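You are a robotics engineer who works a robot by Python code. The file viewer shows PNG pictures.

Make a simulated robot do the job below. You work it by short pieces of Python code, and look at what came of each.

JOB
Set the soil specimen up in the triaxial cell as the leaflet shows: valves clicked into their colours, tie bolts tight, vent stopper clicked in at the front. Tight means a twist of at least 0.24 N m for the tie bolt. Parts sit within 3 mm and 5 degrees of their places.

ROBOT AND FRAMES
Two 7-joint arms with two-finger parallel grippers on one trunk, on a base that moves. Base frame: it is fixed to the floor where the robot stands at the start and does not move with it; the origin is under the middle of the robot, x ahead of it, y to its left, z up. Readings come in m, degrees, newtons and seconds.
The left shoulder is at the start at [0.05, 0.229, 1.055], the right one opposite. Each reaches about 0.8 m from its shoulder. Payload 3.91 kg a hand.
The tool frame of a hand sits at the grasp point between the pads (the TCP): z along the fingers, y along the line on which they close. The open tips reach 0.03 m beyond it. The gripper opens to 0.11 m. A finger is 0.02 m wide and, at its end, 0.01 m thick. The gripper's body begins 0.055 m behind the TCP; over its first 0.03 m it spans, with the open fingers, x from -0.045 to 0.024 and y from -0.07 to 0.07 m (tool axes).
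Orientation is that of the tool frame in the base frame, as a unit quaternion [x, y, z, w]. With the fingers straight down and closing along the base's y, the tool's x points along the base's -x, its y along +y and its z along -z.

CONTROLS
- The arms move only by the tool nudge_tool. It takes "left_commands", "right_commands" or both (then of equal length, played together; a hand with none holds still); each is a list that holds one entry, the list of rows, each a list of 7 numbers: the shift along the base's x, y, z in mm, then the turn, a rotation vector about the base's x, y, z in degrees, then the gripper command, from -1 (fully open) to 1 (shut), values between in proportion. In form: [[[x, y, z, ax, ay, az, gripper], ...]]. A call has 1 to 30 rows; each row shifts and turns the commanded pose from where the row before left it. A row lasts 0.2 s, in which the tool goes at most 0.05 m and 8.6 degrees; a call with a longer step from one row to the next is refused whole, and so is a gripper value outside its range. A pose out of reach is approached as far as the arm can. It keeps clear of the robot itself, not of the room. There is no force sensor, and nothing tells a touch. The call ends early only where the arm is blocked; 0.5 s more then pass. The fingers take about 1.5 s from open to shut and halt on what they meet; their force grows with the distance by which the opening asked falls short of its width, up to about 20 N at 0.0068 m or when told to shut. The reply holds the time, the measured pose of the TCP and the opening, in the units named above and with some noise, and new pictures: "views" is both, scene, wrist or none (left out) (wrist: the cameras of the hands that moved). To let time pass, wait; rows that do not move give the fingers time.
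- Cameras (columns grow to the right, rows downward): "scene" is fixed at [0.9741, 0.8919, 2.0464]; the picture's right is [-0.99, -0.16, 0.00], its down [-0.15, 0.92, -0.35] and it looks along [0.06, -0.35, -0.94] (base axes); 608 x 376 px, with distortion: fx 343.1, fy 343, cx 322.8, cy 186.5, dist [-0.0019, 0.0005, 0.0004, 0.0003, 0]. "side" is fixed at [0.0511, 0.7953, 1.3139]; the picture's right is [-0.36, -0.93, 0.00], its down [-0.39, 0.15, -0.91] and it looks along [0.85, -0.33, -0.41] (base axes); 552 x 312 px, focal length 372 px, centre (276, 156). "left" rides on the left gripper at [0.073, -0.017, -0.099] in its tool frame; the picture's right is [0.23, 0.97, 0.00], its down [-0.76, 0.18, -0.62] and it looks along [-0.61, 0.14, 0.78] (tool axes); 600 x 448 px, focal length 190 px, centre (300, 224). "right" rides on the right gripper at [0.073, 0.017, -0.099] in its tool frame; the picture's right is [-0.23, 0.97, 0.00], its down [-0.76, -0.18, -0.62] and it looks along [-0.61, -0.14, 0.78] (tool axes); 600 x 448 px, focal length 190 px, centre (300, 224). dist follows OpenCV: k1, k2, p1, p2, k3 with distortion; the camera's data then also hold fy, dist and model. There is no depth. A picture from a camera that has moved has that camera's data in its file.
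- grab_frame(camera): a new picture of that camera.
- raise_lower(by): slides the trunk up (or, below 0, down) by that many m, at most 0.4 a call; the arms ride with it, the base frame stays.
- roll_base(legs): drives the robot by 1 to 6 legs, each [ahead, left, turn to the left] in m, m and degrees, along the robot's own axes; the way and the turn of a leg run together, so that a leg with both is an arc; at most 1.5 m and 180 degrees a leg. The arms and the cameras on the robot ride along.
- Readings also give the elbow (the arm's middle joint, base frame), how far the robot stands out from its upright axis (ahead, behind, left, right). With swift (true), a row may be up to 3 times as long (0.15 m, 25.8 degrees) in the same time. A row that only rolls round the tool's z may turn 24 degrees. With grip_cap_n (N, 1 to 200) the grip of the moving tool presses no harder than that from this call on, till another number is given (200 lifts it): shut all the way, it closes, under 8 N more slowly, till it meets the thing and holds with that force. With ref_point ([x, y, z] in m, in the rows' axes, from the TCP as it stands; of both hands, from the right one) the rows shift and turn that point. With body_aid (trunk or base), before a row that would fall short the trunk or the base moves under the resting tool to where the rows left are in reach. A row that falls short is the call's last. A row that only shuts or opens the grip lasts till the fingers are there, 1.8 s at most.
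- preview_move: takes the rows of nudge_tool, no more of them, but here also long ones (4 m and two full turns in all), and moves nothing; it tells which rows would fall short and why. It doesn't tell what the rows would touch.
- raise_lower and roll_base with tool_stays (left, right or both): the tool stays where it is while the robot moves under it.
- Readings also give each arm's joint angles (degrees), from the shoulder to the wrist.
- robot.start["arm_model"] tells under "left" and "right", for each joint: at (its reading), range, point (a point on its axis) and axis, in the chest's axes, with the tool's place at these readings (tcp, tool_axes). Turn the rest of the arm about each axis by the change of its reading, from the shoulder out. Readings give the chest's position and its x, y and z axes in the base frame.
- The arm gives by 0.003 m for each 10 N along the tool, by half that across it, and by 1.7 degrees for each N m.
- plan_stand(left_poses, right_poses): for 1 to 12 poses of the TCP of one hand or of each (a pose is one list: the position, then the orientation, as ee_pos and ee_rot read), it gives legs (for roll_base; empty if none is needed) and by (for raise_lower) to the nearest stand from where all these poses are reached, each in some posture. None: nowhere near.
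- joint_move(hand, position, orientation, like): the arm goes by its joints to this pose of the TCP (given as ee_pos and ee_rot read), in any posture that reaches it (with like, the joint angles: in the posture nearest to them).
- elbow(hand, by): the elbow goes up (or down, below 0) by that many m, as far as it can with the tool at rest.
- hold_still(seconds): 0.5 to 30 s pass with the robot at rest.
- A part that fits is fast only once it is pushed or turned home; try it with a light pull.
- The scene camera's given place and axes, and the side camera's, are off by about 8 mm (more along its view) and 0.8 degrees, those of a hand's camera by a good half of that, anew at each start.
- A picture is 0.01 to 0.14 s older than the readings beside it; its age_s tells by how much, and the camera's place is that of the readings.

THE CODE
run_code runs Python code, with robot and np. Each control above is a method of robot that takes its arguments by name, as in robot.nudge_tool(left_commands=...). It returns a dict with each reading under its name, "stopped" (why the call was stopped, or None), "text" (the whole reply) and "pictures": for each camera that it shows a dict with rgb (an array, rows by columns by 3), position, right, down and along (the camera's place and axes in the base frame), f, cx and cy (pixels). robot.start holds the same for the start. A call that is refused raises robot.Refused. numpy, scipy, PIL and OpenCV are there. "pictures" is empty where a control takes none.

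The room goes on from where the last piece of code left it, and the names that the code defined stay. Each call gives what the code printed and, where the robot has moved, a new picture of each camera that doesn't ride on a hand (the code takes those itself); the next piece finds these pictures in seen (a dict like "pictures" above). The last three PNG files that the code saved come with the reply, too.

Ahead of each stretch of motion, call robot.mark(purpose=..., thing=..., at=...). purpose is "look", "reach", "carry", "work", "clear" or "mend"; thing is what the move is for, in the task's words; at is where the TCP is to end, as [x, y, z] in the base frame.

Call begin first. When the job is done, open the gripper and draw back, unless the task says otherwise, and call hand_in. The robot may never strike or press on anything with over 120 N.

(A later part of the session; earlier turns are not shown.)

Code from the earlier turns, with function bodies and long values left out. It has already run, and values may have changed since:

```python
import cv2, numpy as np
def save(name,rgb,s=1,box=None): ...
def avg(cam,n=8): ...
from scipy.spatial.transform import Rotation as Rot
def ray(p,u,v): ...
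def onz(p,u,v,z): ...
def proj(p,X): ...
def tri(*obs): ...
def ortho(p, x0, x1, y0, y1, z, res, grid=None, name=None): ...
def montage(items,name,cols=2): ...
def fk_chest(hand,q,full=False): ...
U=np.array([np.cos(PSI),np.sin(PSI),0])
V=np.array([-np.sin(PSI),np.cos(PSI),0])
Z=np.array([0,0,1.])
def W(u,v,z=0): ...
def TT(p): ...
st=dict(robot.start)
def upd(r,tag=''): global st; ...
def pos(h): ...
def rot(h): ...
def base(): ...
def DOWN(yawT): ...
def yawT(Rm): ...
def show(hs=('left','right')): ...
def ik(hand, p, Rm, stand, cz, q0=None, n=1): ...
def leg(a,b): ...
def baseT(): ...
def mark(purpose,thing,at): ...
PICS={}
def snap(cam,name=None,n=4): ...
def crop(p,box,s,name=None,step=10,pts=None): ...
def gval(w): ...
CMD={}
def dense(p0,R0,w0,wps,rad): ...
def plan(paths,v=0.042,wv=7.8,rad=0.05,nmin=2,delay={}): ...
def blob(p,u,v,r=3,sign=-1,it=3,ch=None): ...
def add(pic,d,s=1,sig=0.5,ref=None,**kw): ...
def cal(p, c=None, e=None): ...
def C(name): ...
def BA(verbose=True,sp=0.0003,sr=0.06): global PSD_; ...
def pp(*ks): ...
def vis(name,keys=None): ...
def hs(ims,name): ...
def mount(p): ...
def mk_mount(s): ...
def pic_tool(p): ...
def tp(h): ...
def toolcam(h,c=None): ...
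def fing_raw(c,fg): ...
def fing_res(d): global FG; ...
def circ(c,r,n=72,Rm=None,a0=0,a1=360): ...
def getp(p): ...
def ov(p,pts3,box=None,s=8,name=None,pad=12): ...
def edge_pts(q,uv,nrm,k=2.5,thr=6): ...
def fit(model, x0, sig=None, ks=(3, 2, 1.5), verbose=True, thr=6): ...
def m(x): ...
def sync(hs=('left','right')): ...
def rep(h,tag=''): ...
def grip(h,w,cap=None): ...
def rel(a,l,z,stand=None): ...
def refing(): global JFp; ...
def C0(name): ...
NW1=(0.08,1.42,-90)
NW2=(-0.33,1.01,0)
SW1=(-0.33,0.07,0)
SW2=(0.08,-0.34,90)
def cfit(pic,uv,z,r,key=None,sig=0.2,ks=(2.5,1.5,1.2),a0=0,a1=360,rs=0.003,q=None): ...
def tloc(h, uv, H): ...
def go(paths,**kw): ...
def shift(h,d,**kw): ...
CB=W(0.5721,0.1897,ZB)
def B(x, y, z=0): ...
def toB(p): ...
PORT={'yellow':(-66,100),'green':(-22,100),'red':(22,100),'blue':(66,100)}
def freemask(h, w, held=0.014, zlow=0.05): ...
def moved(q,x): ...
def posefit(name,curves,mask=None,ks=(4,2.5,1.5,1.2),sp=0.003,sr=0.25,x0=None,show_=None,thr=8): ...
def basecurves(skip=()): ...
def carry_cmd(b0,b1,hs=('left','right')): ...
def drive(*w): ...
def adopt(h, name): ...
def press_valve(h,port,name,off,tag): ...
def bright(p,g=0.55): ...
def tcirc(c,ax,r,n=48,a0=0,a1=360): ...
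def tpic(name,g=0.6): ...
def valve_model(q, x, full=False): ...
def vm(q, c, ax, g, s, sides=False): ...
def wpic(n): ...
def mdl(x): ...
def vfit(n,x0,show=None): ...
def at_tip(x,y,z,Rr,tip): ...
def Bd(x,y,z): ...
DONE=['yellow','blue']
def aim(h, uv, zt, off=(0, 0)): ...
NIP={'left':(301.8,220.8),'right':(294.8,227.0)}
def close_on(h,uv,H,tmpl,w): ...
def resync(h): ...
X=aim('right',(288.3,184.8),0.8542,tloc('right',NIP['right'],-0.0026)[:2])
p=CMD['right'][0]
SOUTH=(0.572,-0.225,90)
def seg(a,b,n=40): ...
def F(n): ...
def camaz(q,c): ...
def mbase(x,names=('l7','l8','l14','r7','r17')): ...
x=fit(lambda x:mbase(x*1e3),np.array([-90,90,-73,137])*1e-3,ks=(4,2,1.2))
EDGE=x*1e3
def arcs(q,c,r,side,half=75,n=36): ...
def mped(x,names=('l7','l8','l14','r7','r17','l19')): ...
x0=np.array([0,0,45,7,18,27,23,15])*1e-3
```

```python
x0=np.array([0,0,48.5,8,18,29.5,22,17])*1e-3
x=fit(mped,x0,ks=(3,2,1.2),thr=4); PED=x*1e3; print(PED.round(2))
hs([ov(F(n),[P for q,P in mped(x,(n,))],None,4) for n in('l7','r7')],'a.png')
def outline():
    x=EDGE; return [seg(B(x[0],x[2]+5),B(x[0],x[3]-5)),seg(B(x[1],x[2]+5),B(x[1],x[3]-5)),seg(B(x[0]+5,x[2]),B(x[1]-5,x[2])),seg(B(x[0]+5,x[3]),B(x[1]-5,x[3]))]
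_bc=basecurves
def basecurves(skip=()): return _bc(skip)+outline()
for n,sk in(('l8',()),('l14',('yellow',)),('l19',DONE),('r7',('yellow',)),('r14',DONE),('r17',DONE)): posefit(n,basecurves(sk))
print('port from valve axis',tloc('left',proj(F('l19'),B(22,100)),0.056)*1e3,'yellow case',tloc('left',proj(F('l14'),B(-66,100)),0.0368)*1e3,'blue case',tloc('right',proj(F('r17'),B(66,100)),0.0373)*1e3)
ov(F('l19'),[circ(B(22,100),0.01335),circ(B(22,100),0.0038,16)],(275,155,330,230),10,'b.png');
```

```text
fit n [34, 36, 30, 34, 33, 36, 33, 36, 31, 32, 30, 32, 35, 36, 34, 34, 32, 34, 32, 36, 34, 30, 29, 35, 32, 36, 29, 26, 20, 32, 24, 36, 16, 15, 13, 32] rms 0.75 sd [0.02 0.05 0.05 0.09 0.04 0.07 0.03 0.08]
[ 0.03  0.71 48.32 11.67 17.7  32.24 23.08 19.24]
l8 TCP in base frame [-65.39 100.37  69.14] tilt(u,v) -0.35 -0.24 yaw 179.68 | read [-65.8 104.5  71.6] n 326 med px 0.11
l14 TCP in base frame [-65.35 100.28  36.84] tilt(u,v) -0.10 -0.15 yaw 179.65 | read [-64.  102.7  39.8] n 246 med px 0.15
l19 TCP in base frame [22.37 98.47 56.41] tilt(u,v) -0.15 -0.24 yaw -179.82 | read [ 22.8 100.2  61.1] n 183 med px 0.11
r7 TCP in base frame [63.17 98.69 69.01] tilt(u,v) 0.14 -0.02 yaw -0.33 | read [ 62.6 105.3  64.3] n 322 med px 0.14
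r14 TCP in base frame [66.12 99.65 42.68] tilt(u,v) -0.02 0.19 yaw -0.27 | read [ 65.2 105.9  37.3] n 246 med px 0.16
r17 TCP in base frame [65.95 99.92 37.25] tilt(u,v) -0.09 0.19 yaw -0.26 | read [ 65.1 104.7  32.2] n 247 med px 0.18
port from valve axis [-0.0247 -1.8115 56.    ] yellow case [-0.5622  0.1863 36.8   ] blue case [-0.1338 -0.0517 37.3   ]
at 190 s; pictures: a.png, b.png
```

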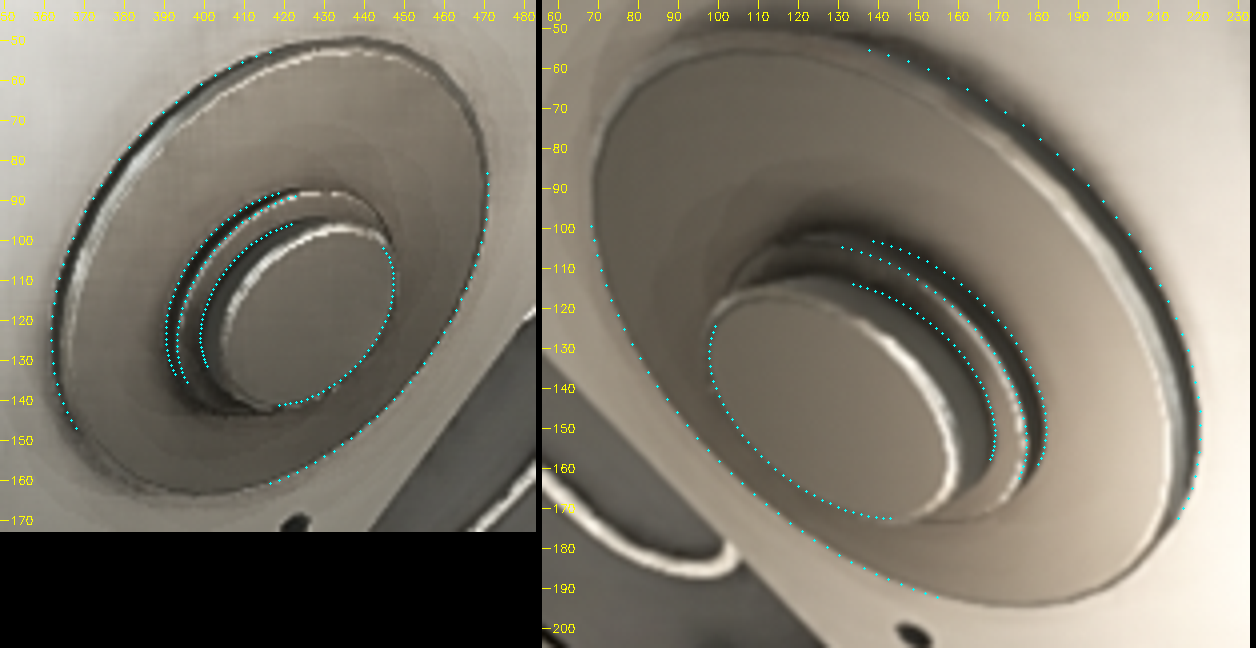

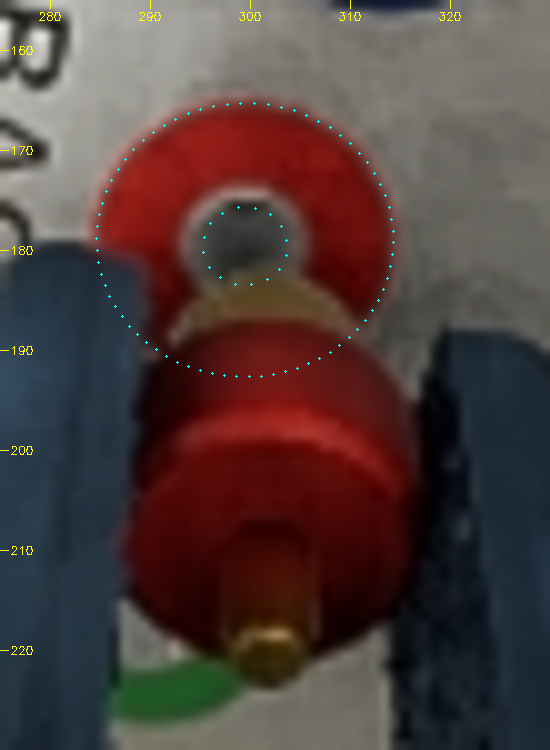

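```python
VOFF={'left':np.array([-0.00056,0.00019,0]),'right':np.array([-0.00013,-0.00005,0])}
def port_err(h,name,port):
    p,Rm=PICS[name]['ftcp']; X=B(*PORT[port]); o=Rm.inv().apply(X-p)-VOFF[h]; H=o[2]; o[2]=0
    print('port err (tool mm)',(o*1e3).round(2),'H %.1f'%(H*1e3)); return Rm.apply(o),H
def valve_in(h,port,name,tag):
    d,H=port_err(h,name,port)
    shift(h,d+Z*(0.0505-H),v=0.004,settle=0.5,quiet=True)
    snap(h,tag+'a'); posefit(tag+'a',basecurves(DONE)); d,H=port_err(h,tag+'a',port)
    if np.linalg.norm(d)>0.0012: return False
    mark('work',port+' valve',B(*PORT[port],37))
    p=CMD[h][0]+d
    go({h:[(p-Z*0.001,),(p+Z*(0.0415-H),)]},v=0.003,rad=0.0005,quiet=True)
    snap(h,tag+'b'); posefit(tag+'b',basecurves(DONE+[port])); d2,H2=port_err(h,tag+'b',port); print('chest',st['chest axes'][2])
    if H2>0.0455: return False
    shift(h,Z*(0.026-0.0415),v=0.005,quiet=True)
    snap(h,tag+'c'); posefit(tag+'c',basecurves(DONE+[port])); print('chest',st['chest axes'][2]); return True
ok=valve_in('left','red','l19','l20'); print(ok)
hs([crop(bright(PICS['l20'+k],0.7),(275,160,330,230),9) for k in'abc' if 'l20'+k in PICS],'a.png')
```

```text
port err (tool mm) [ 0.34 -1.96  0.  ] H 56.4
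l20a TCP in base frame [ 22.46 100.45  50.14] tilt(u,v) -0.16 -0.24 yaw -179.82 | read [ 22.6 103.   53.3] n 163 med px 0.11
port err (tool mm) [0.24 0.06 0.  ] H 50.1
l20b TCP in base frame [ 22.89 100.5   43.8 ] tilt(u,v) -0.21 -0.39 yaw -179.86 | read [ 22.6 103.5  46.9] n 155 med px 0.12
port err (tool mm) [-0.17  0.01  0.  ] H 43.8
chest [-0.0001, -0.0005, 1.0]
l20c TCP in base frame [ 22.88 100.33  37.36] tilt(u,v) -0.10 -0.19 yaw -179.82 | read [ 23.  103.3  40.3] n 135 med px 0.09
chest [-0.0004, -0.0022, 1.0]
True
at 194 s; pictures: scene, side, a.png
```

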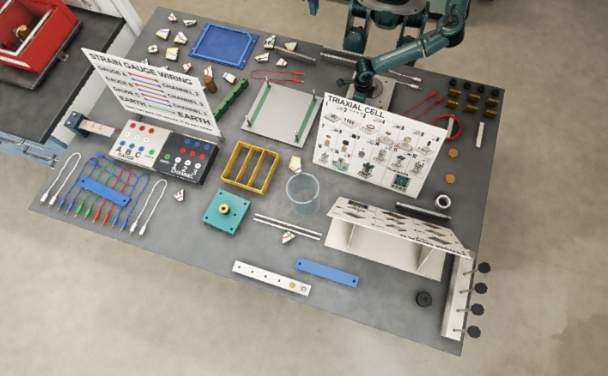

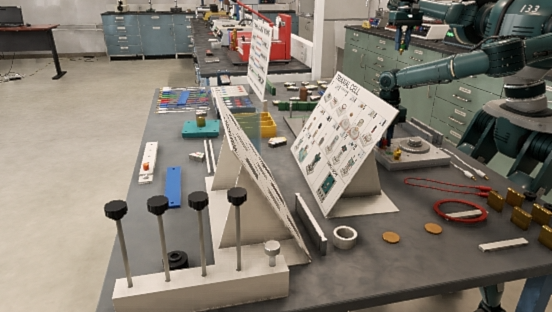

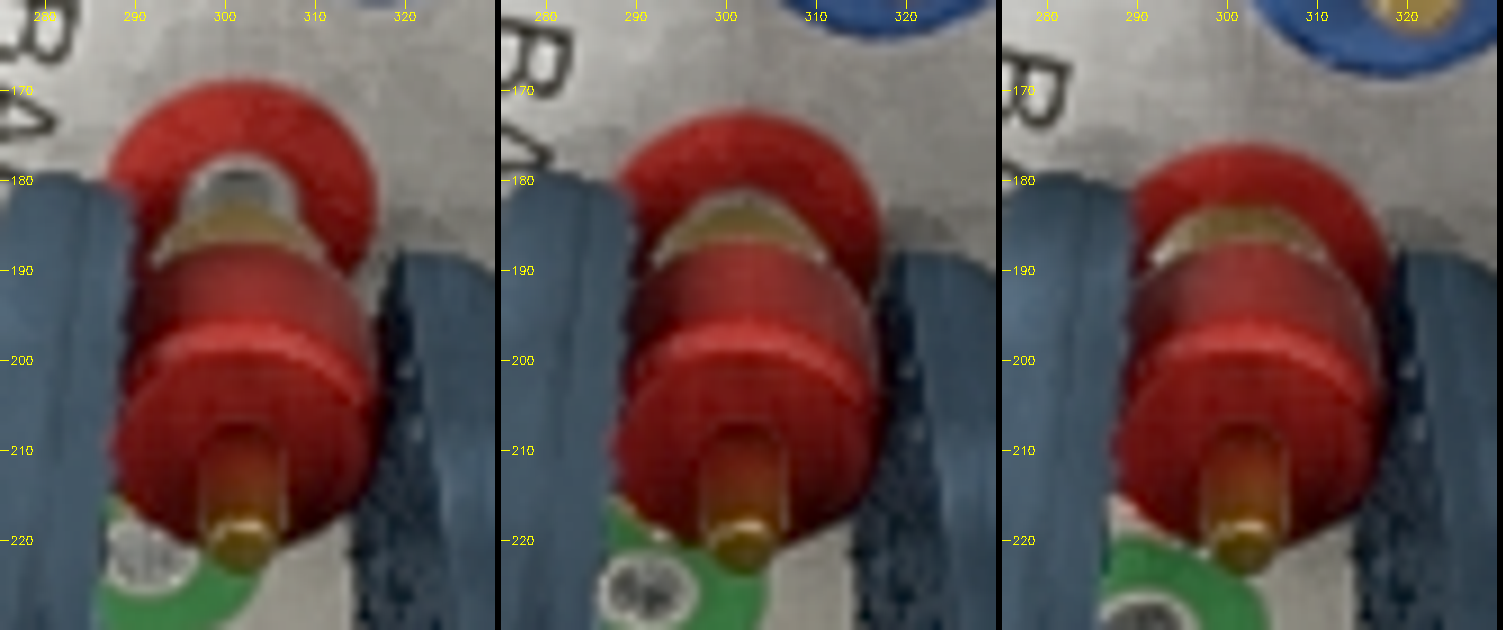

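```python
z0=toB(PICS['l20c']['ftcp'][0])[2]
shift('left',Z*0.0145,v=0.006,quiet=True)
snap('left','l20d'); p,_=posefit('l20d',basecurves(DONE+['red'])); print(st['chest axes'][2])
assert toB(p)[2]-z0<0.6
DONE.append('red')
mark('clear','red valve',rel(0.33,0.24,1.13))
grip('left',0.05)
mark('carry','green valve',B(-22,100,37))
go({'left':[(CMD['left'][0]+Z*0.09,),(rel(0.33,0.24,1.13),)],'right':[(B(-22,100,130),DOWN(0)),(B(-22,100,58),)]},delay={'right':5},rad=0.03,settle=0.5)
snap('right','r22'); posefit('r22',basecurves(DONE),show_='a.png'); port_err('right','r22','green')
ov(F('r22'),[circ(B(-22,100),0.01335),circ(B(-22,100),0.0038,16)],(270,160,325,235),10,'b.png');
```

```text
l20d TCP in base frame [ 22.9  100.56  37.4 ] tilt(u,v) -0.12 -0.47 yaw -179.86 | read [ 22.6 104.8  41.1] n 138 med px 0.11
[0.0003, 0.0006, 1.0]
grip left at [0.5927 0.2923 0.8688] yaw -179.8 err mm(u,v,z) -1.6 0.6 1.8 deg [-0.45 -0.01  0.25] w 0.0498 q [81.9, 4.8, -106.6, 67.6, -90.6, 71.2, -28.5]
17 rows left at [0.3522 0.1165 1.1315] yaw -179.8 err mm(u,v,z) -2.2 1.0 1.5 deg [-0.33 -0.07  0.2 ] w 0.0498 q [114.9, 63.8, -93.4, 127.7, -69.3, 98.3, -27.6]
17 rows right at [0.5494 0.2897 0.8856] yaw 0.3 err mm(u,v,z) -0.4 0.0 1.0 deg [0.2  0.03 0.3 ] w 0.0217 q [79.8, 2.7, -100.5, 66.5, -95.3, 75.9, -22.2]
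r22 TCP in base frame [-20.92  98.06  57.47] tilt(u,v) -0.03 -0.00 yaw 0.33 | read [-23.1 103.1  53.6] n 203 med px 0.15
port err (tool mm) [1.18 2.   0.  ] H 57.5
at 200 s; pictures: scene, side, a.png, b.png
```

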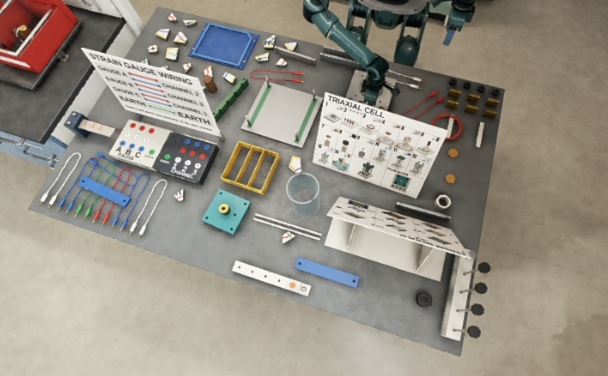

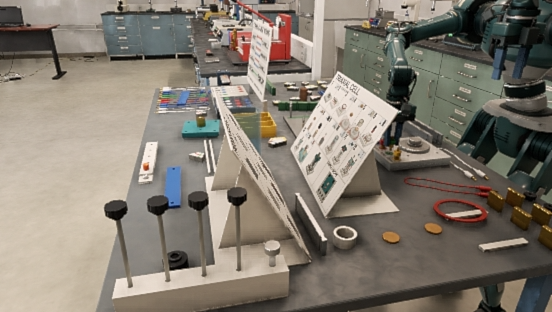

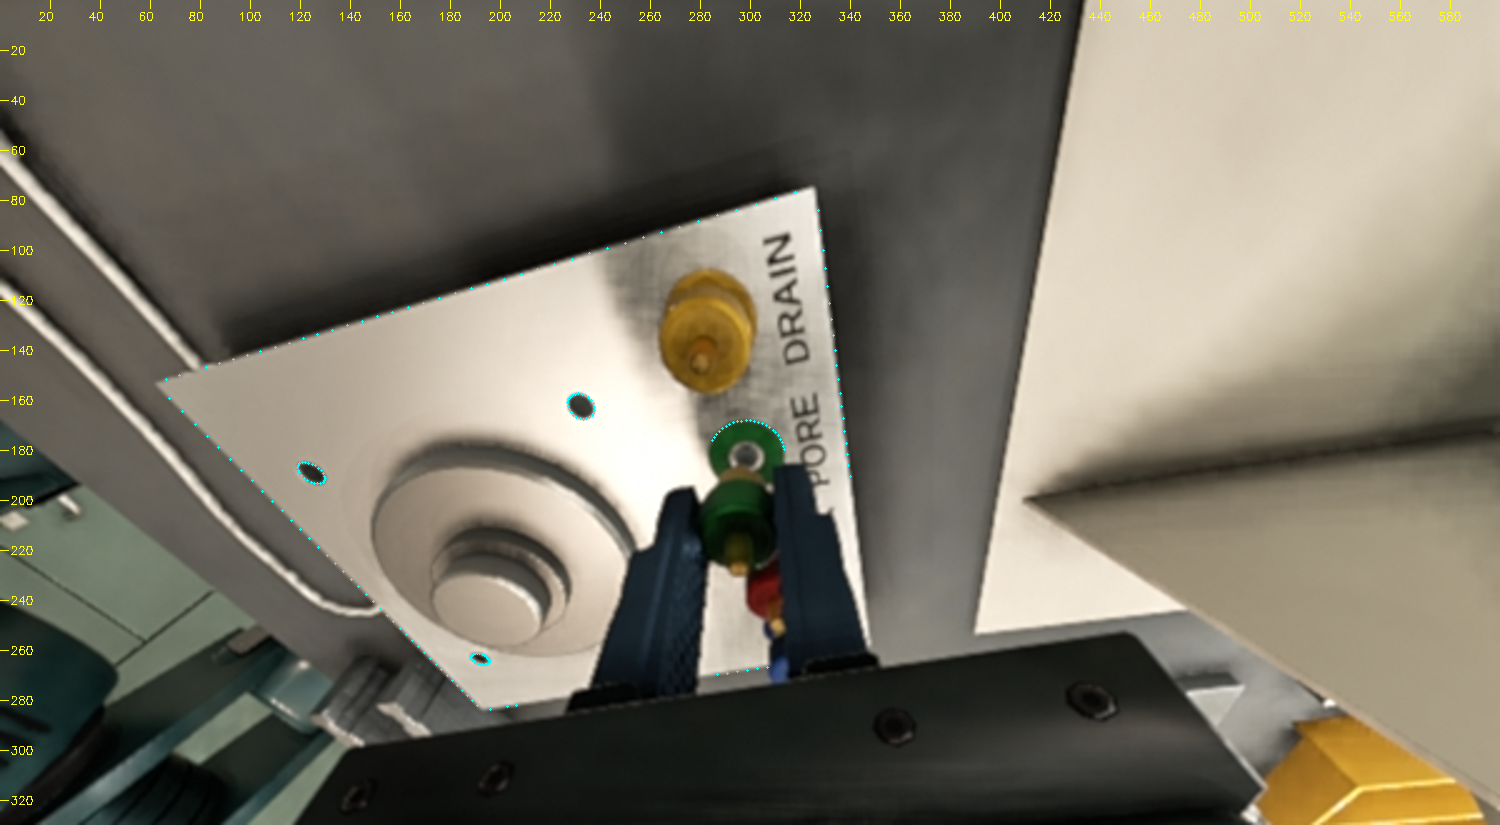

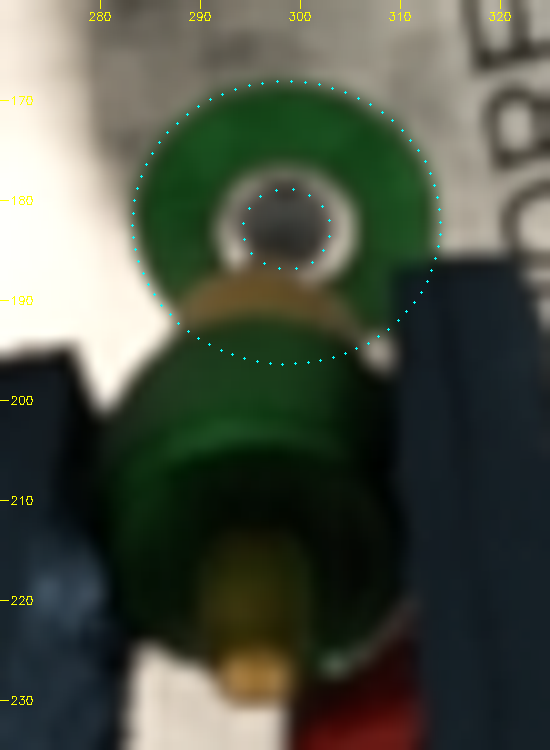

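```python
VOFF['right']=np.array([0.0002,-0.00005,0])
ok=valve_in('right','green','r22','r23'); print(ok)
hs([crop(bright(PICS['r23'+k],0.7),(270,165,325,235),9) for k in'abc' if 'r23'+k in PICS],'a.png')
```

```text
port err (tool mm) [0.85 2.   0.  ] H 57.5
r23a TCP in base frame [-22.42 100.85  51.39] tilt(u,v) -0.08 0.10 yaw 0.31 | read [-22.9 106.4  46.6] n 165 med px 0.14
port err (tool mm) [-0.69 -0.89  0.  ] H 51.4
r23b TCP in base frame [-21.3   99.8   44.16] tilt(u,v) -0.01 0.09 yaw 0.31 | read [-22.5 105.5  38.9] n 165 med px 0.14
port err (tool mm) [0.49 0.19 0.  ] H 44.2
chest [0.0001, -0.0004, 1.0]
r23c TCP in base frame [-21.4   99.88  36.61] tilt(u,v) -0.02 0.11 yaw 0.31 | read [-22.3 105.2  31.5] n 157 med px 0.16
chest [0.0002, -0.002, 1.0]
True
at 204 s; pictures: scene, side, a.png
```

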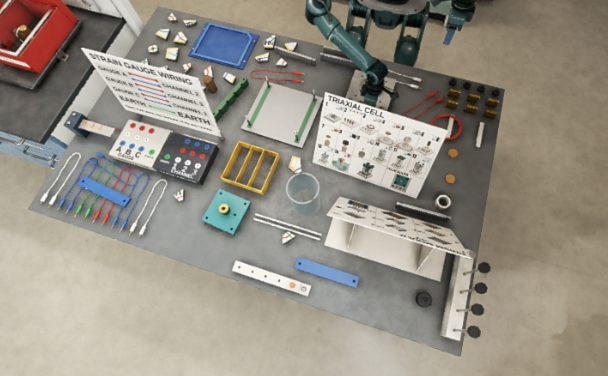

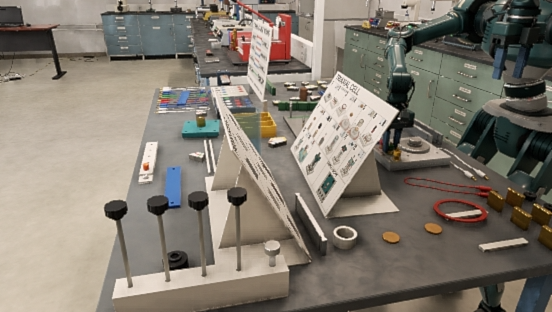

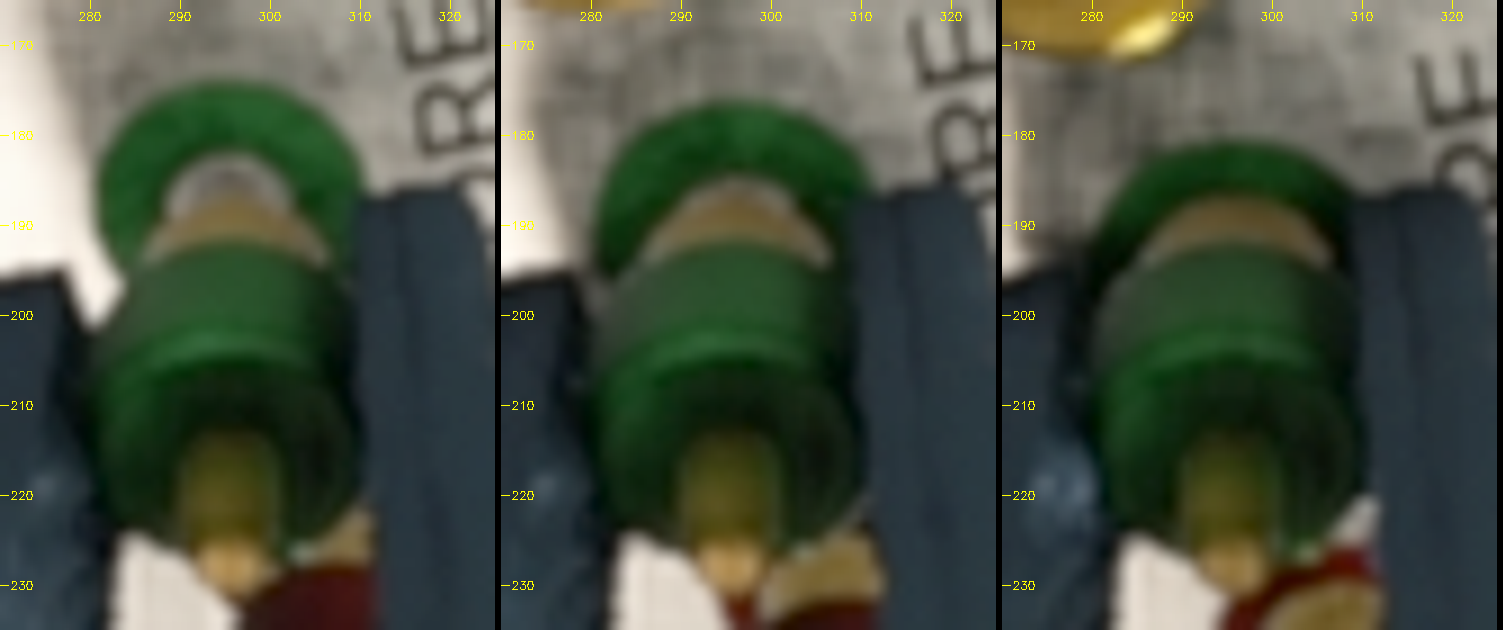

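```python
z0=toB(PICS['r23c']['ftcp'][0])[2]
shift('right',Z*0.0135,v=0.006,quiet=True)
snap('right','r23d'); p,_=posefit('r23d',basecurves(DONE+['green'])); print(st['chest axes'][2],toB(p)[2]-z0)
DONE.append('green')
snap('left','l21',8)
def ringR(x): return Rot.from_rotvec(U*x[3]+V*x[4])
def torus_sil(q,c,Rm,R0,r,n=72):
    # inner and outer outline of a torus as seen from the camera
    P=circ(np.zeros(3),1,n,Rm); nz=Rm.apply(Z); tg=np.cross(nz,P); ctr=c+R0*P; d=ctr-q['position']; w=np.cross(tg,d); w/=np.linalg.norm(w,axis=1,keepdims=True)
    w*=np.sign((w*P).sum(1,keepdims=True)); return ctr+r*w,ctr-r*w
def redpic(q):
    q=dict(q); a=q['rgb'].astype(float); v=np.clip((a[...,0]-a[...,1])/(a[...,0]+a[...,1]+20)*500,0,255); q['rgb']=np.repeat(v[...,None],3,2).astype(np.uint8); return q
c0=tri((C('l0'),497/2,436/2),(C('l6'),440/2,300/2),(C('D0'),1381/3,630/3)); print(TT(c0[0]),c0[1])
qs=[C('l0'),C('l6'),C('D0'),C('l21')]
x0=[*c0[0],0,0.15,0.054,0.005]
def mring(x,qs=qs): return [(q,P) for q in qs for P in torus_sil(q,x[:3],ringR(x),x[5],x[6])]
x=fit(lambda x:mring(np.array(x),[redpic(q) for q in qs]),x0,[.01,.01,.01,.2,.2,.005,.002],ks=(5,3,2,1.5),thr=20); XR=x; print(TT(x[:3]),np.degrees(x[3:5]),x[5:])
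hs([ov(q,[P for _,P in mring(x,[q])],None,6) for q in qs],'a.png')
```

```text
r23d TCP in base frame [-21.35  99.9   36.65] tilt(u,v) -0.07 0.02 yaw 0.31 | read [-22.2 105.2  31.6] n 160 med px 0.15
[0.0, 0.0006, 1.0] 0.03709306532773127
[0.2361 0.2662 0.8051] [array([-0.4,  0.7]), array([0.9, 1.5]), array([-1.3,  0.5])]
fit n [63, 63, 63, 60, 61, 61, 52, 50] rms 1.07 sd [0.11 0.1  0.11 3.08 2.67 0.08 0.06]
[0.2366 0.2634 0.7992] [-0.9166  5.9699] [0.0555 0.    ]
at 205 s; pictures: scene, side, a.png
```

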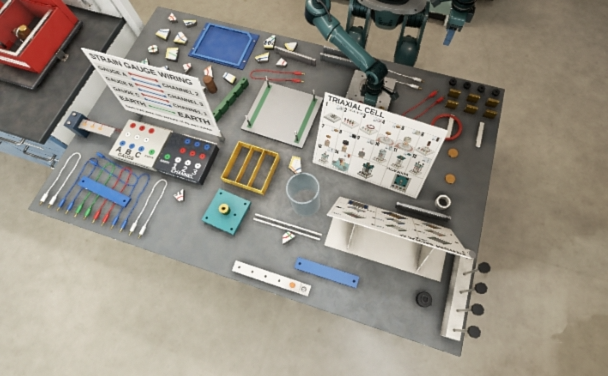

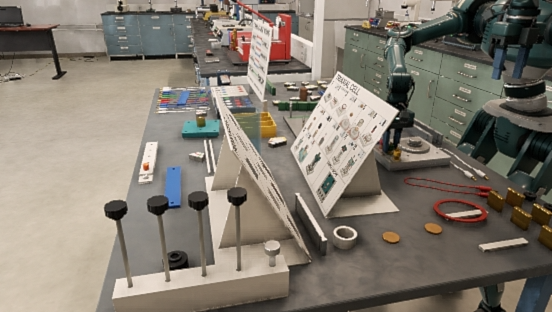

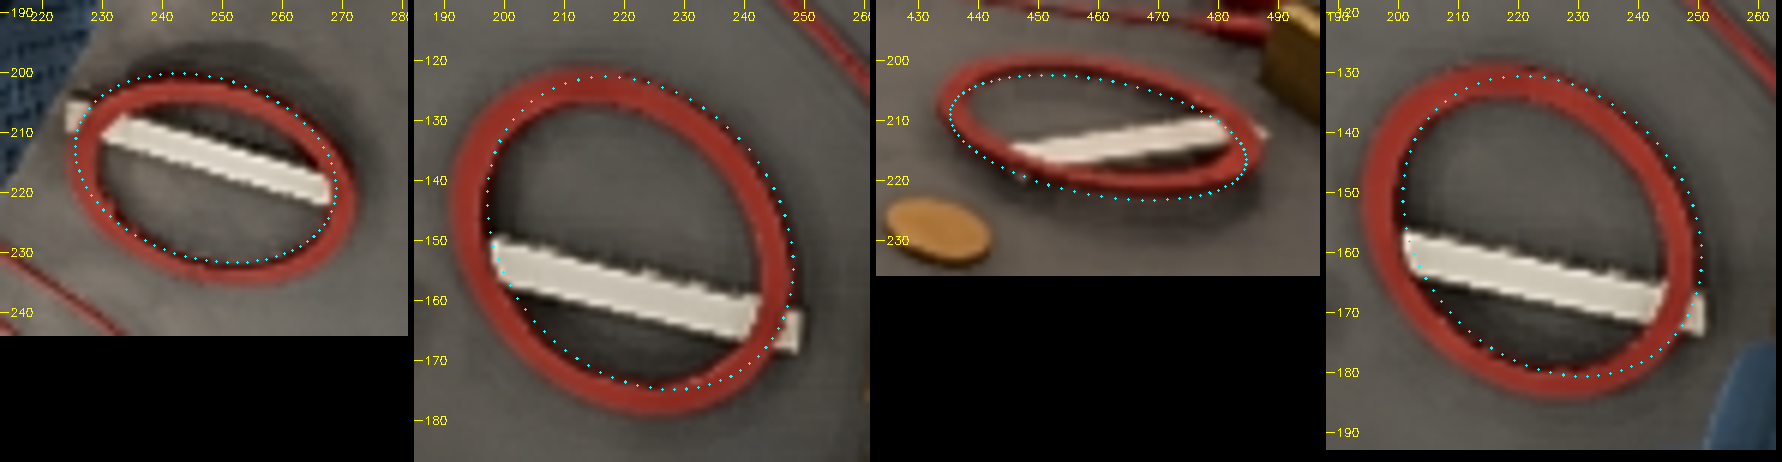

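```python
def annulus_sil(q,c,Rm,ri,ro,t,n=72):
    P=circ(np.zeros(3),1,n,Rm); nz=Rm.apply(Z); out=[]
    for r,sg in((ro,1),(ri,-1)):
        d=q['position']-(c+r*P); s=np.tanh(((d*P).sum(1)/np.linalg.norm(d,axis=1))*30)[:,None]
        out.append(c+r*P-sg*s*nz*t/2)
    return out
def mring(x,qs): return [(q,P) for q in qs for P in annulus_sil(q,x[:3],ringR(x),x[5],x[6],x[7])]
def redpic(q):
    q=dict(q); a=q['rgb'].astype(float); v=np.clip((a[...,0]-a[...,1])*2,0,255); q['rgb']=np.repeat(v[...,None],3,2).astype(np.uint8); return q
rq=[redpic(q) for q in qs]
x=fit(lambda x:mring(np.array(x),rq),[*W(0.2365,0.266,0.807),0,0.11,0.049,0.060,0.004],[.01,.01,.01,.2,.2,.003,.003,.002],ks=(2,1.5,1.2),thr=20); XR=x; print(TT(x[:3]),np.degrees(x[3:5]),x[5:])
hs([ov(q,[P for _,P in mring(x,[q])],None,6) for q in qs],'a.png')
save('b.png',PICS['l21']['rgb'],2)
```

```text
fit n [72, 72, 72, 72, 71, 72, 72, 72] rms 0.77 sd [0.07 0.07 0.08 2.48 2.11 0.09 0.09 0.24]
[0.2354 0.2679 0.8082] [-0.8978  6.3919] [0.05   0.0598 0.0032]
at 205 s; pictures: a.png, b.png
```

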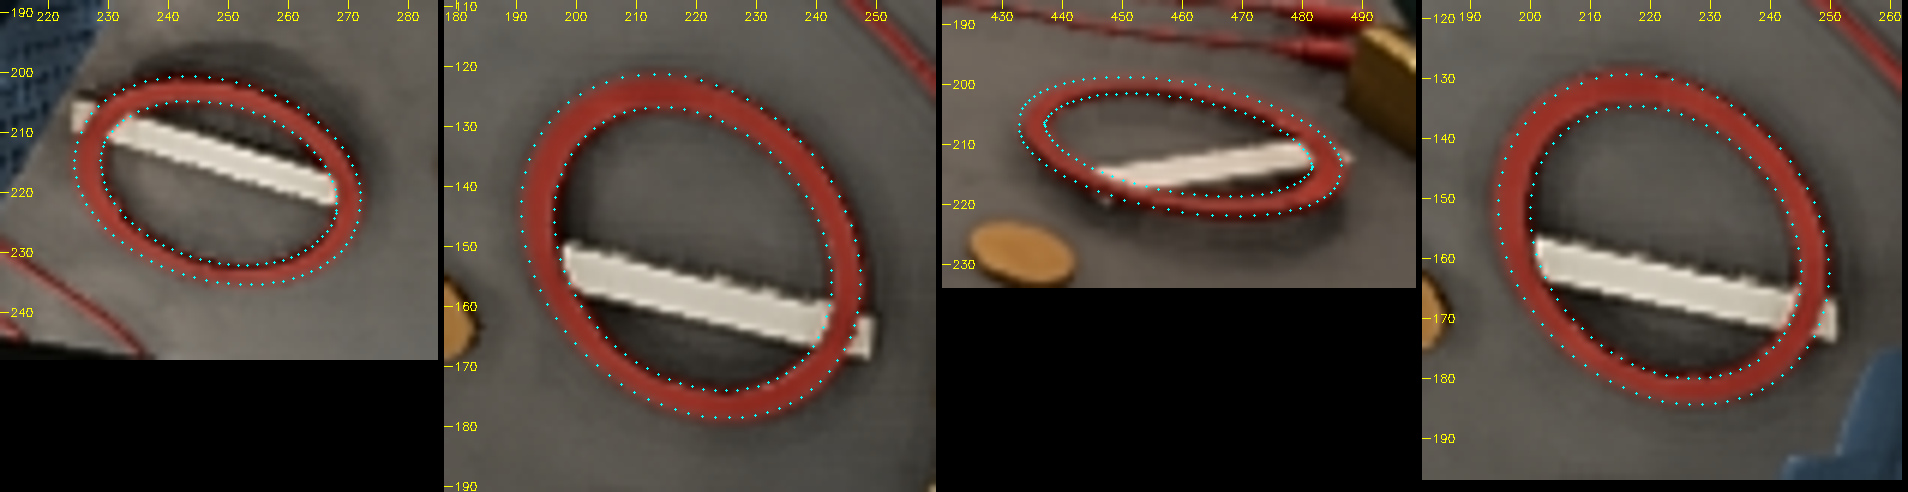

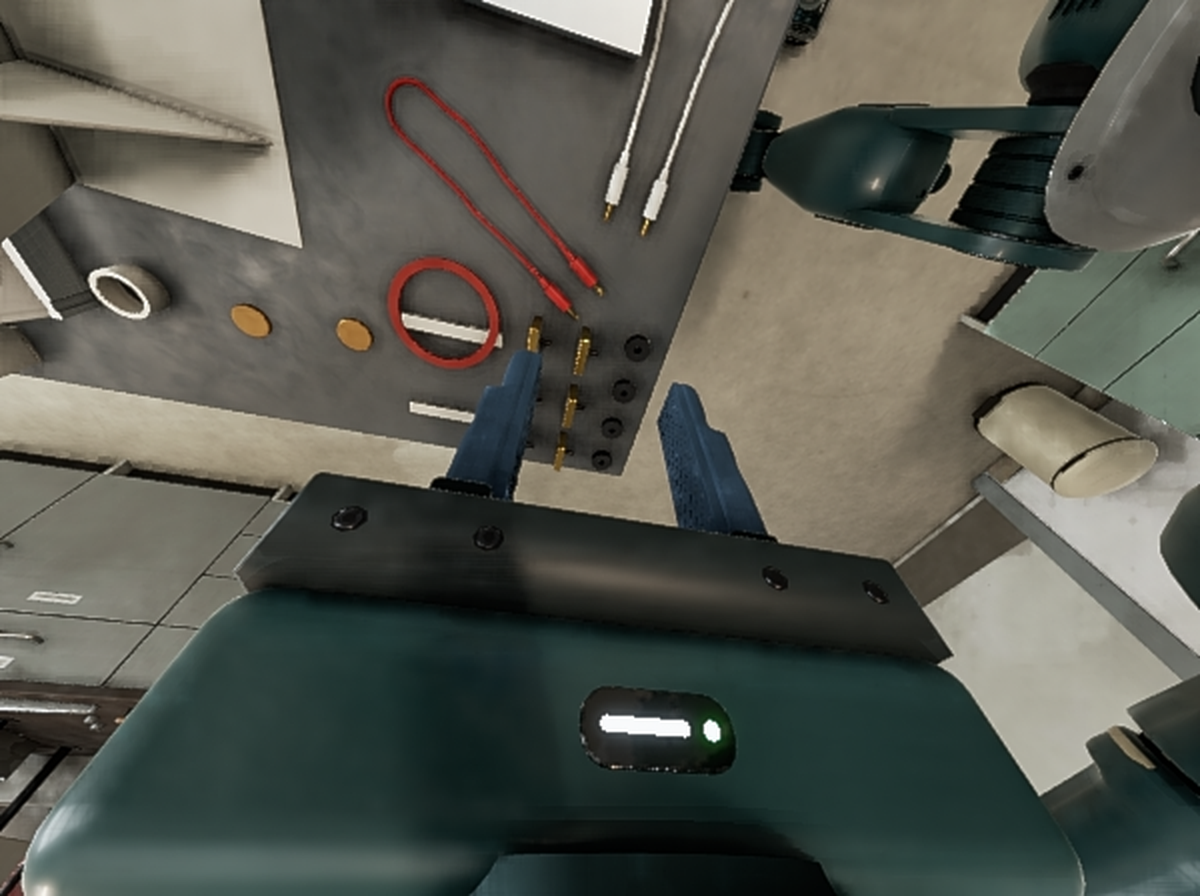

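```python
for uv in((502,335),(502,349),(403,312),(403,326)): print('bar',TT(onz(C('l21'),uv[0]/2,uv[1]/2,0.8085)))
Rg=ringR(XR)*DOWN(180)
XOFF=0.0375
def ring_grasp(c,Rg,up=0): return np.asarray(c)-Rg.apply([XOFF,0,0.030-0.0030+up])
gp=ring_grasp(XR[:3],Rg); print(TT(gp))
mark('clear','green valve',rel(0.33,-0.24,1.13))
grip('right',0.05)
mark('reach','gasket ring',gp)
go({'right':[(CMD['right'][0]+Z*0.09,),(rel(0.33,-0.24,1.13),)],'left':[(ring_grasp(XR[:3],Rg,0.05),Rg,0.11)]},rad=0.03,settle=0.5)
snap('left','l22')
ov(C0('l22'),[P for _,P in mring(XR,[C0('l22')])],(150,0,480,280),4,'a.png');
```

```text
bar [0.2297 0.2044 0.8085]
bar [0.2123 0.2031 0.8085]
bar [0.2311 0.3139 0.8085]
bar [0.2144 0.3152 0.8085]
[0.2011 0.2683 0.8392]
grip right at [0.5509 0.2917 0.867 ] yaw 0.3 err mm(u,v,z) 1.3 1.0 1.2 deg [ 0.05 -0.06  0.32] w 0.0498 q [78.0, 1.9, -101.2, 64.0, -96.1, 74.4, -23.4]
13 rows right at [0.8337 0.139  1.1307] yaw 0.4 err mm(u,v,z) -0.1 0.0 0.7 deg [0.15 0.04 0.35] w 0.0498 q [106.7, 65.2, -84.1, 128.1, -71.3, 101.9, -22.2]
13 rows left at [0.2083 0.2699 0.8899] yaw -179.7 err mm(u,v,z) 1.6 0.8 1.0 deg [-0.09  0.01  0.31] w 0.1082 q [87.3, 54.9, -110.1, 83.7, -94.6, 71.5, -61.7]
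at 209 s; pictures: scene, side, a.png
```

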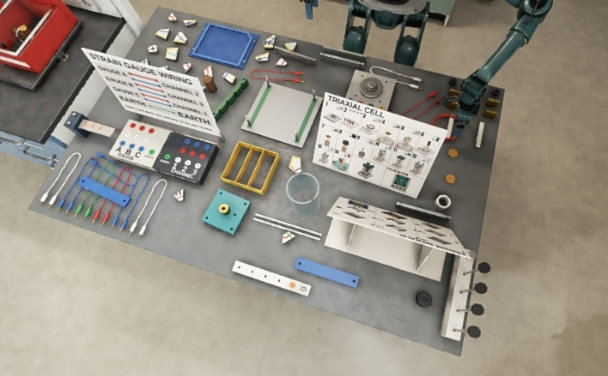

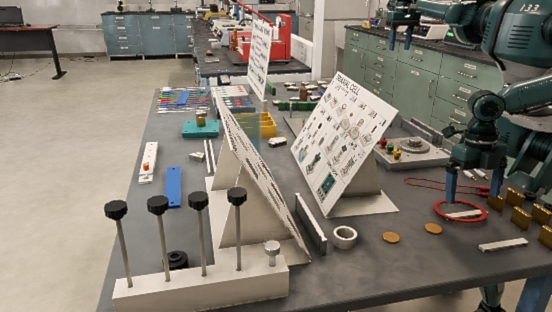

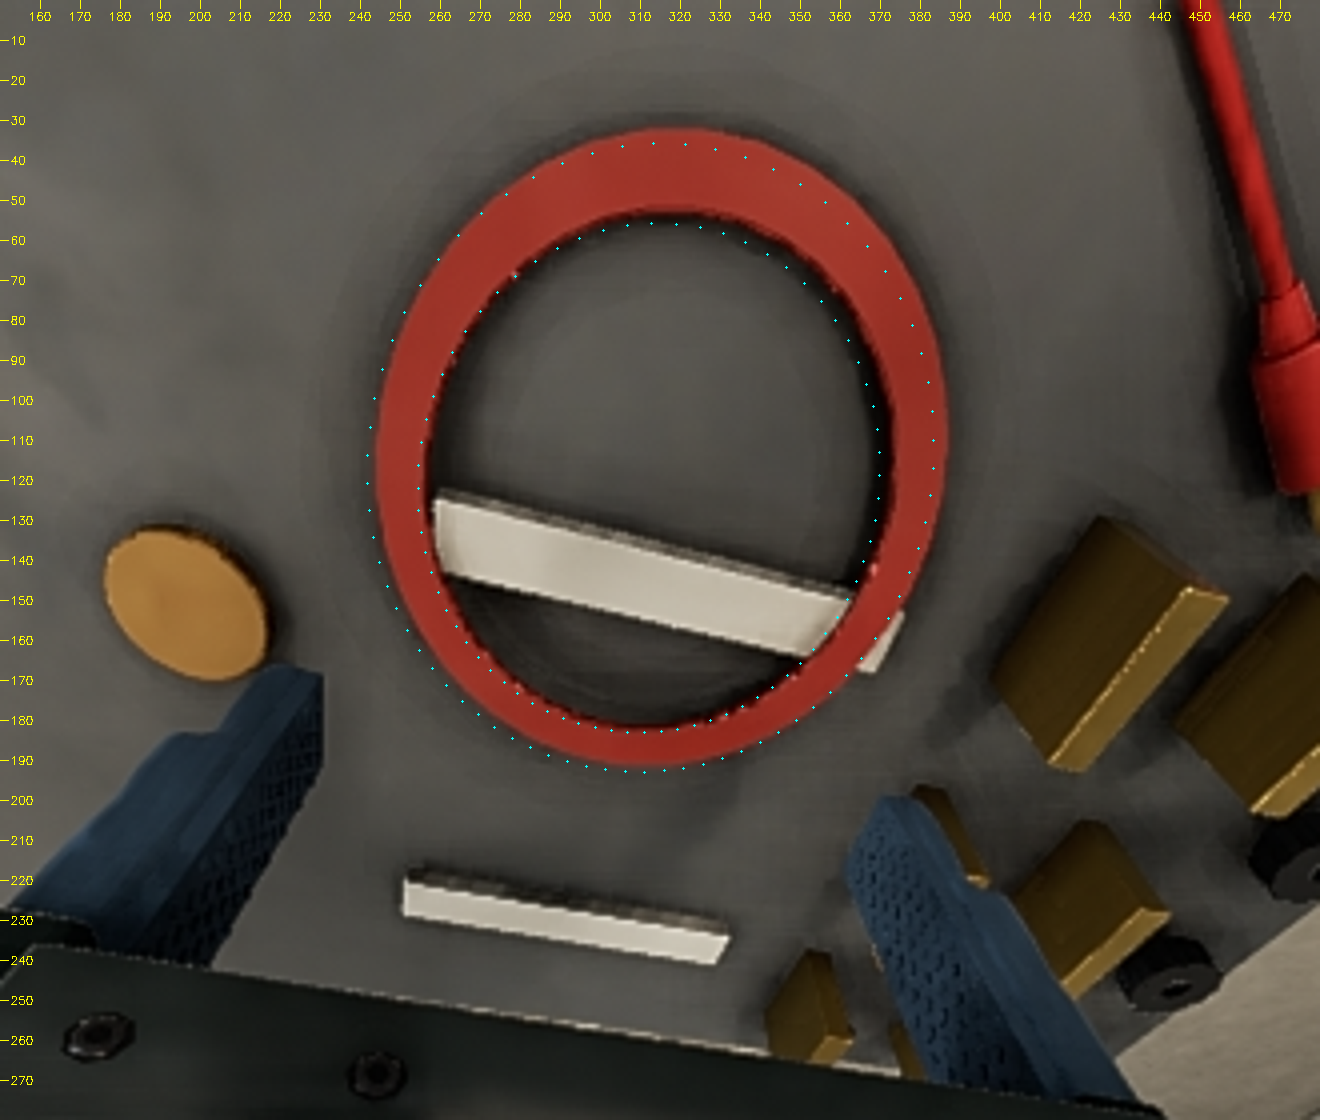

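```python
def maskfit_ring(n,x0,sig,show=None):
    # ring in tool axes: centre, tilt about tool x and y, ri, ro, t
    h=PICS[n]['cam']; q=toolcam(h); q['rgb']=PICS[n]['rgb']; m=freemask(h,PICS[n]['w'],0)
    rq=redpic(q); 
    def mm(x):
        Rm=Rot.from_rotvec([x[3],x[4],0]); return annulus_sil(q,np.array(x[:3]),Rm,x[5],x[6],-x[7]*-1,144)
    uv=[proj(q,P) for P in mm(np.array(x0))]; keep=[m[np.clip(a[:,1].astype(int),0,447),np.clip(a[:,0].astype(int),0,599)]>0 for a in uv]
    def runs(k):
        idx=np.flatnonzero(k); return [r for r in np.split(idx,np.flatnonzero(np.diff(idx)>1)+1) if len(r)>4]
    rr=[runs(k) for k in keep]
    x=fit(lambda x:[(rq,P[r]) for P,rs in zip(mm(x),rr) for r in rs],x0,sig,ks=(4,2.5,1.5,1.2),thr=20)
    print(n,'ring centre',(x[:3]*1e3).round(2),'tilt',np.degrees(x[3:5]).round(2),(x[5:]*1e3).round(2))
    if show: ov(q,mm(x),None,5,show)
    return x
def annulus_sil(q,c,Rm,ri,ro,t,n=72):
    P=circ(np.zeros(3),1,n,Rm); nz=Rm.apply(Z); nz=nz*np.sign((q['position']-c)@nz); out=[]
    for r,sg in((ro,1),(ri,-1)):
        d=q['position']-(c+r*P); s=np.tanh(((d*P).sum(1)/np.linalg.norm(d,axis=1))*30)[:,None]
        out.append(c+r*P-sg*s*nz*t/2)
    return out
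xr=maskfit_ring('l22',[0.0385,0.002,0.077,0,0,0.05,0.06,0.003],[.01,.01,.01,.1,.1,.002,.00005,.001],'a.png')
p,Rm=pic_tool(PICS['l22']); print('world',TT(p+Rm.apply(xr[:3])))
d=CMD['left'][1].apply(xr[:3]-[XOFF,0,0.027+0.012])
shift('left',d,v=0.015,settle=0.5)
snap('left','l23')
xr2=maskfit_ring('l23',[XOFF,0,0.039,*xr[3:]],[.01,.01,.01,.1,.1,.002,.00005,.001],'b.png')
p,Rm=pic_tool(PICS['l23']); print('world',TT(p+Rm.apply(xr2[:3])))
```

```text
fit n [144, 144] rms 0.45 sd [0.06 0.06 0.19 3.77 3.73 0.07 0.05 0.21]
l22 ring centre [38.05  2.67 77.67] tilt [0.31 0.65] [49.82 60.    2.17]
world [0.2375 0.266  0.8085]
5 rows left at [0.2024 0.2655 0.8512] yaw -179.7 err mm(u,v,z) -0.6 -0.3 0.7 deg [0.03 0.04 0.36] w 0.1082 q [82.8, 53.8, -110.7, 81.0, -96.0, 66.9, -62.0]
fit n [144, 144] rms 0.58 sd [0.06 0.05 0.14 2.62 2.73 0.06 0.05 0.16]
l23 ring centre [37.72 -1.41 39.63] tilt [0.16 0.62] [49.84 60.    2.24]
world [0.2354 0.2665 0.8076]
at 211 s; pictures: scene, side, a.png, b.png
```

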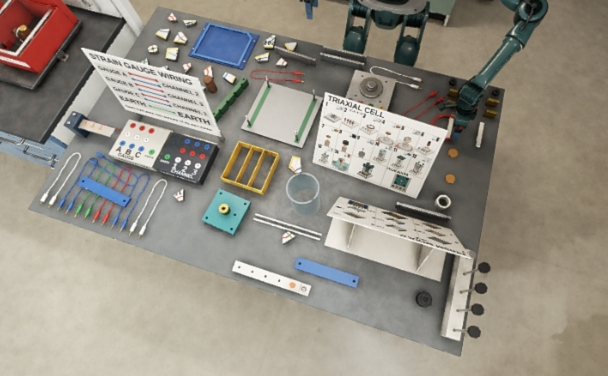

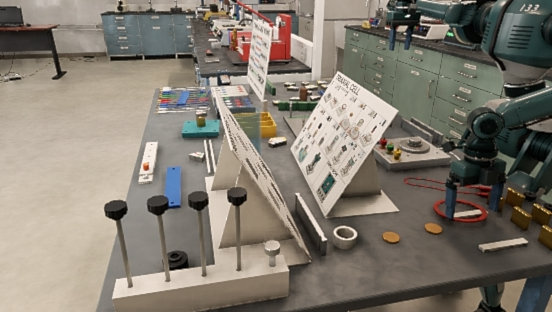

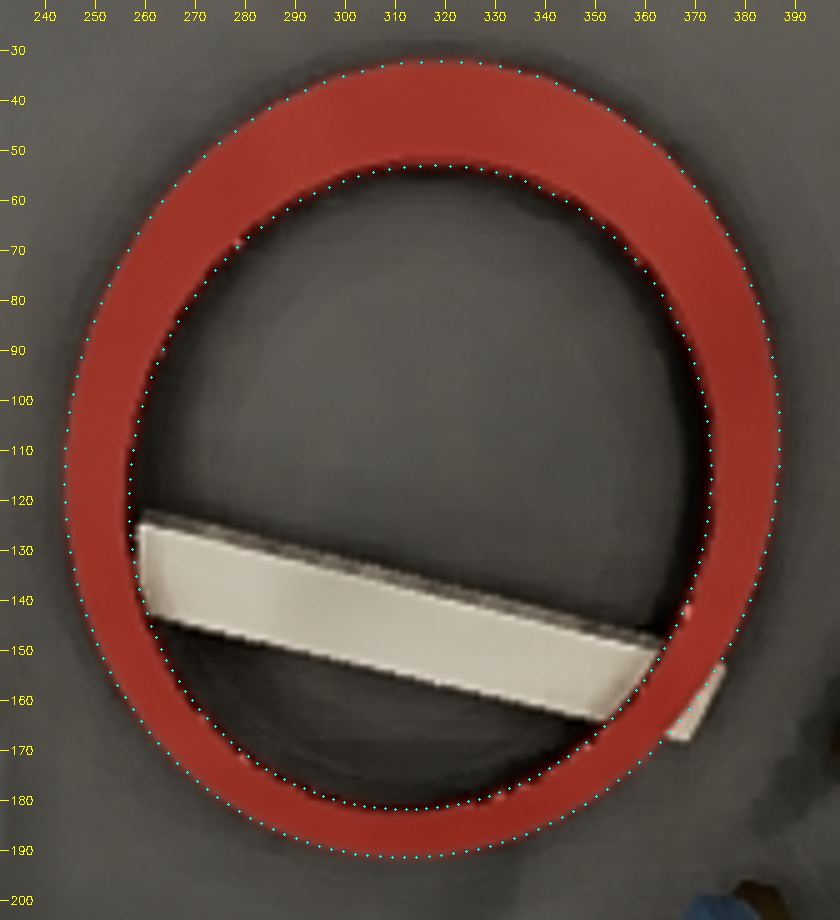

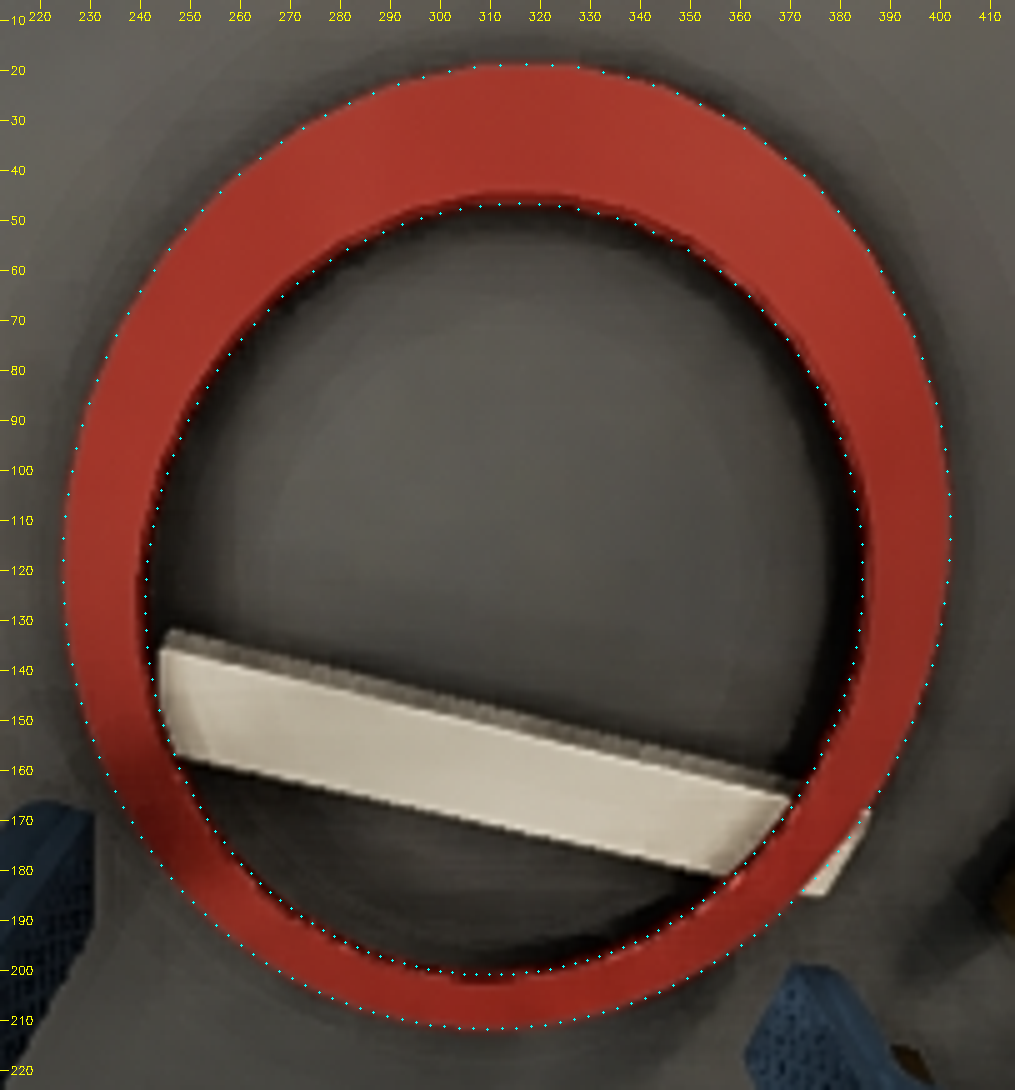

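```python
print('bar corners in tool',tloc('left',(377,185.5),0.0415)*1e3,tloc('left',(247,157.5),0.0415)*1e3)
XOFF=0.039
d=CMD['left'][1].apply(xr2[:3]-[XOFF,0,0.0268]); p=CMD['left'][0]; dz=CMD['left'][1].apply([0,0,1])
go({'left':[(p+d-dz*0.008,),(p+d,)]},v=0.004,rad=0.002,settle=0.5)
snap('left','l24')
xr3=maskfit_ring('l24',[XOFF,0,0.0268,*xr2[3:]],[.01,.01,.01,.1,.1,.002,.00005,.001],'a.png')
snap('side','D3',8); crop(PICS['D3'],(420,170,510,235),10,'b.png');
```

```text
bar corners in tool [16.5485 60.7525 41.5   ] [ 15.3376 -46.16    41.5   ]
5 rows left at [0.1997 0.2668 0.8393] yaw -179.8 err mm(u,v,z) -0.6 -0.3 1.4 deg [-0.05  0.08  0.27] w 0.1082 q [81.1, 52.9, -110.8, 79.0, -96.1, 65.3, -62.7]
fit n [49, 44, 42, 144] rms 0.64 sd [0.05 0.05 0.13 2.42 2.32 0.06 0.05 0.15]
l24 ring centre [38.86 -0.04 26.31] tilt [0.23 0.42] [49.8  60.    2.29]
at 213 s; pictures: scene, side, a.png, b.png
```

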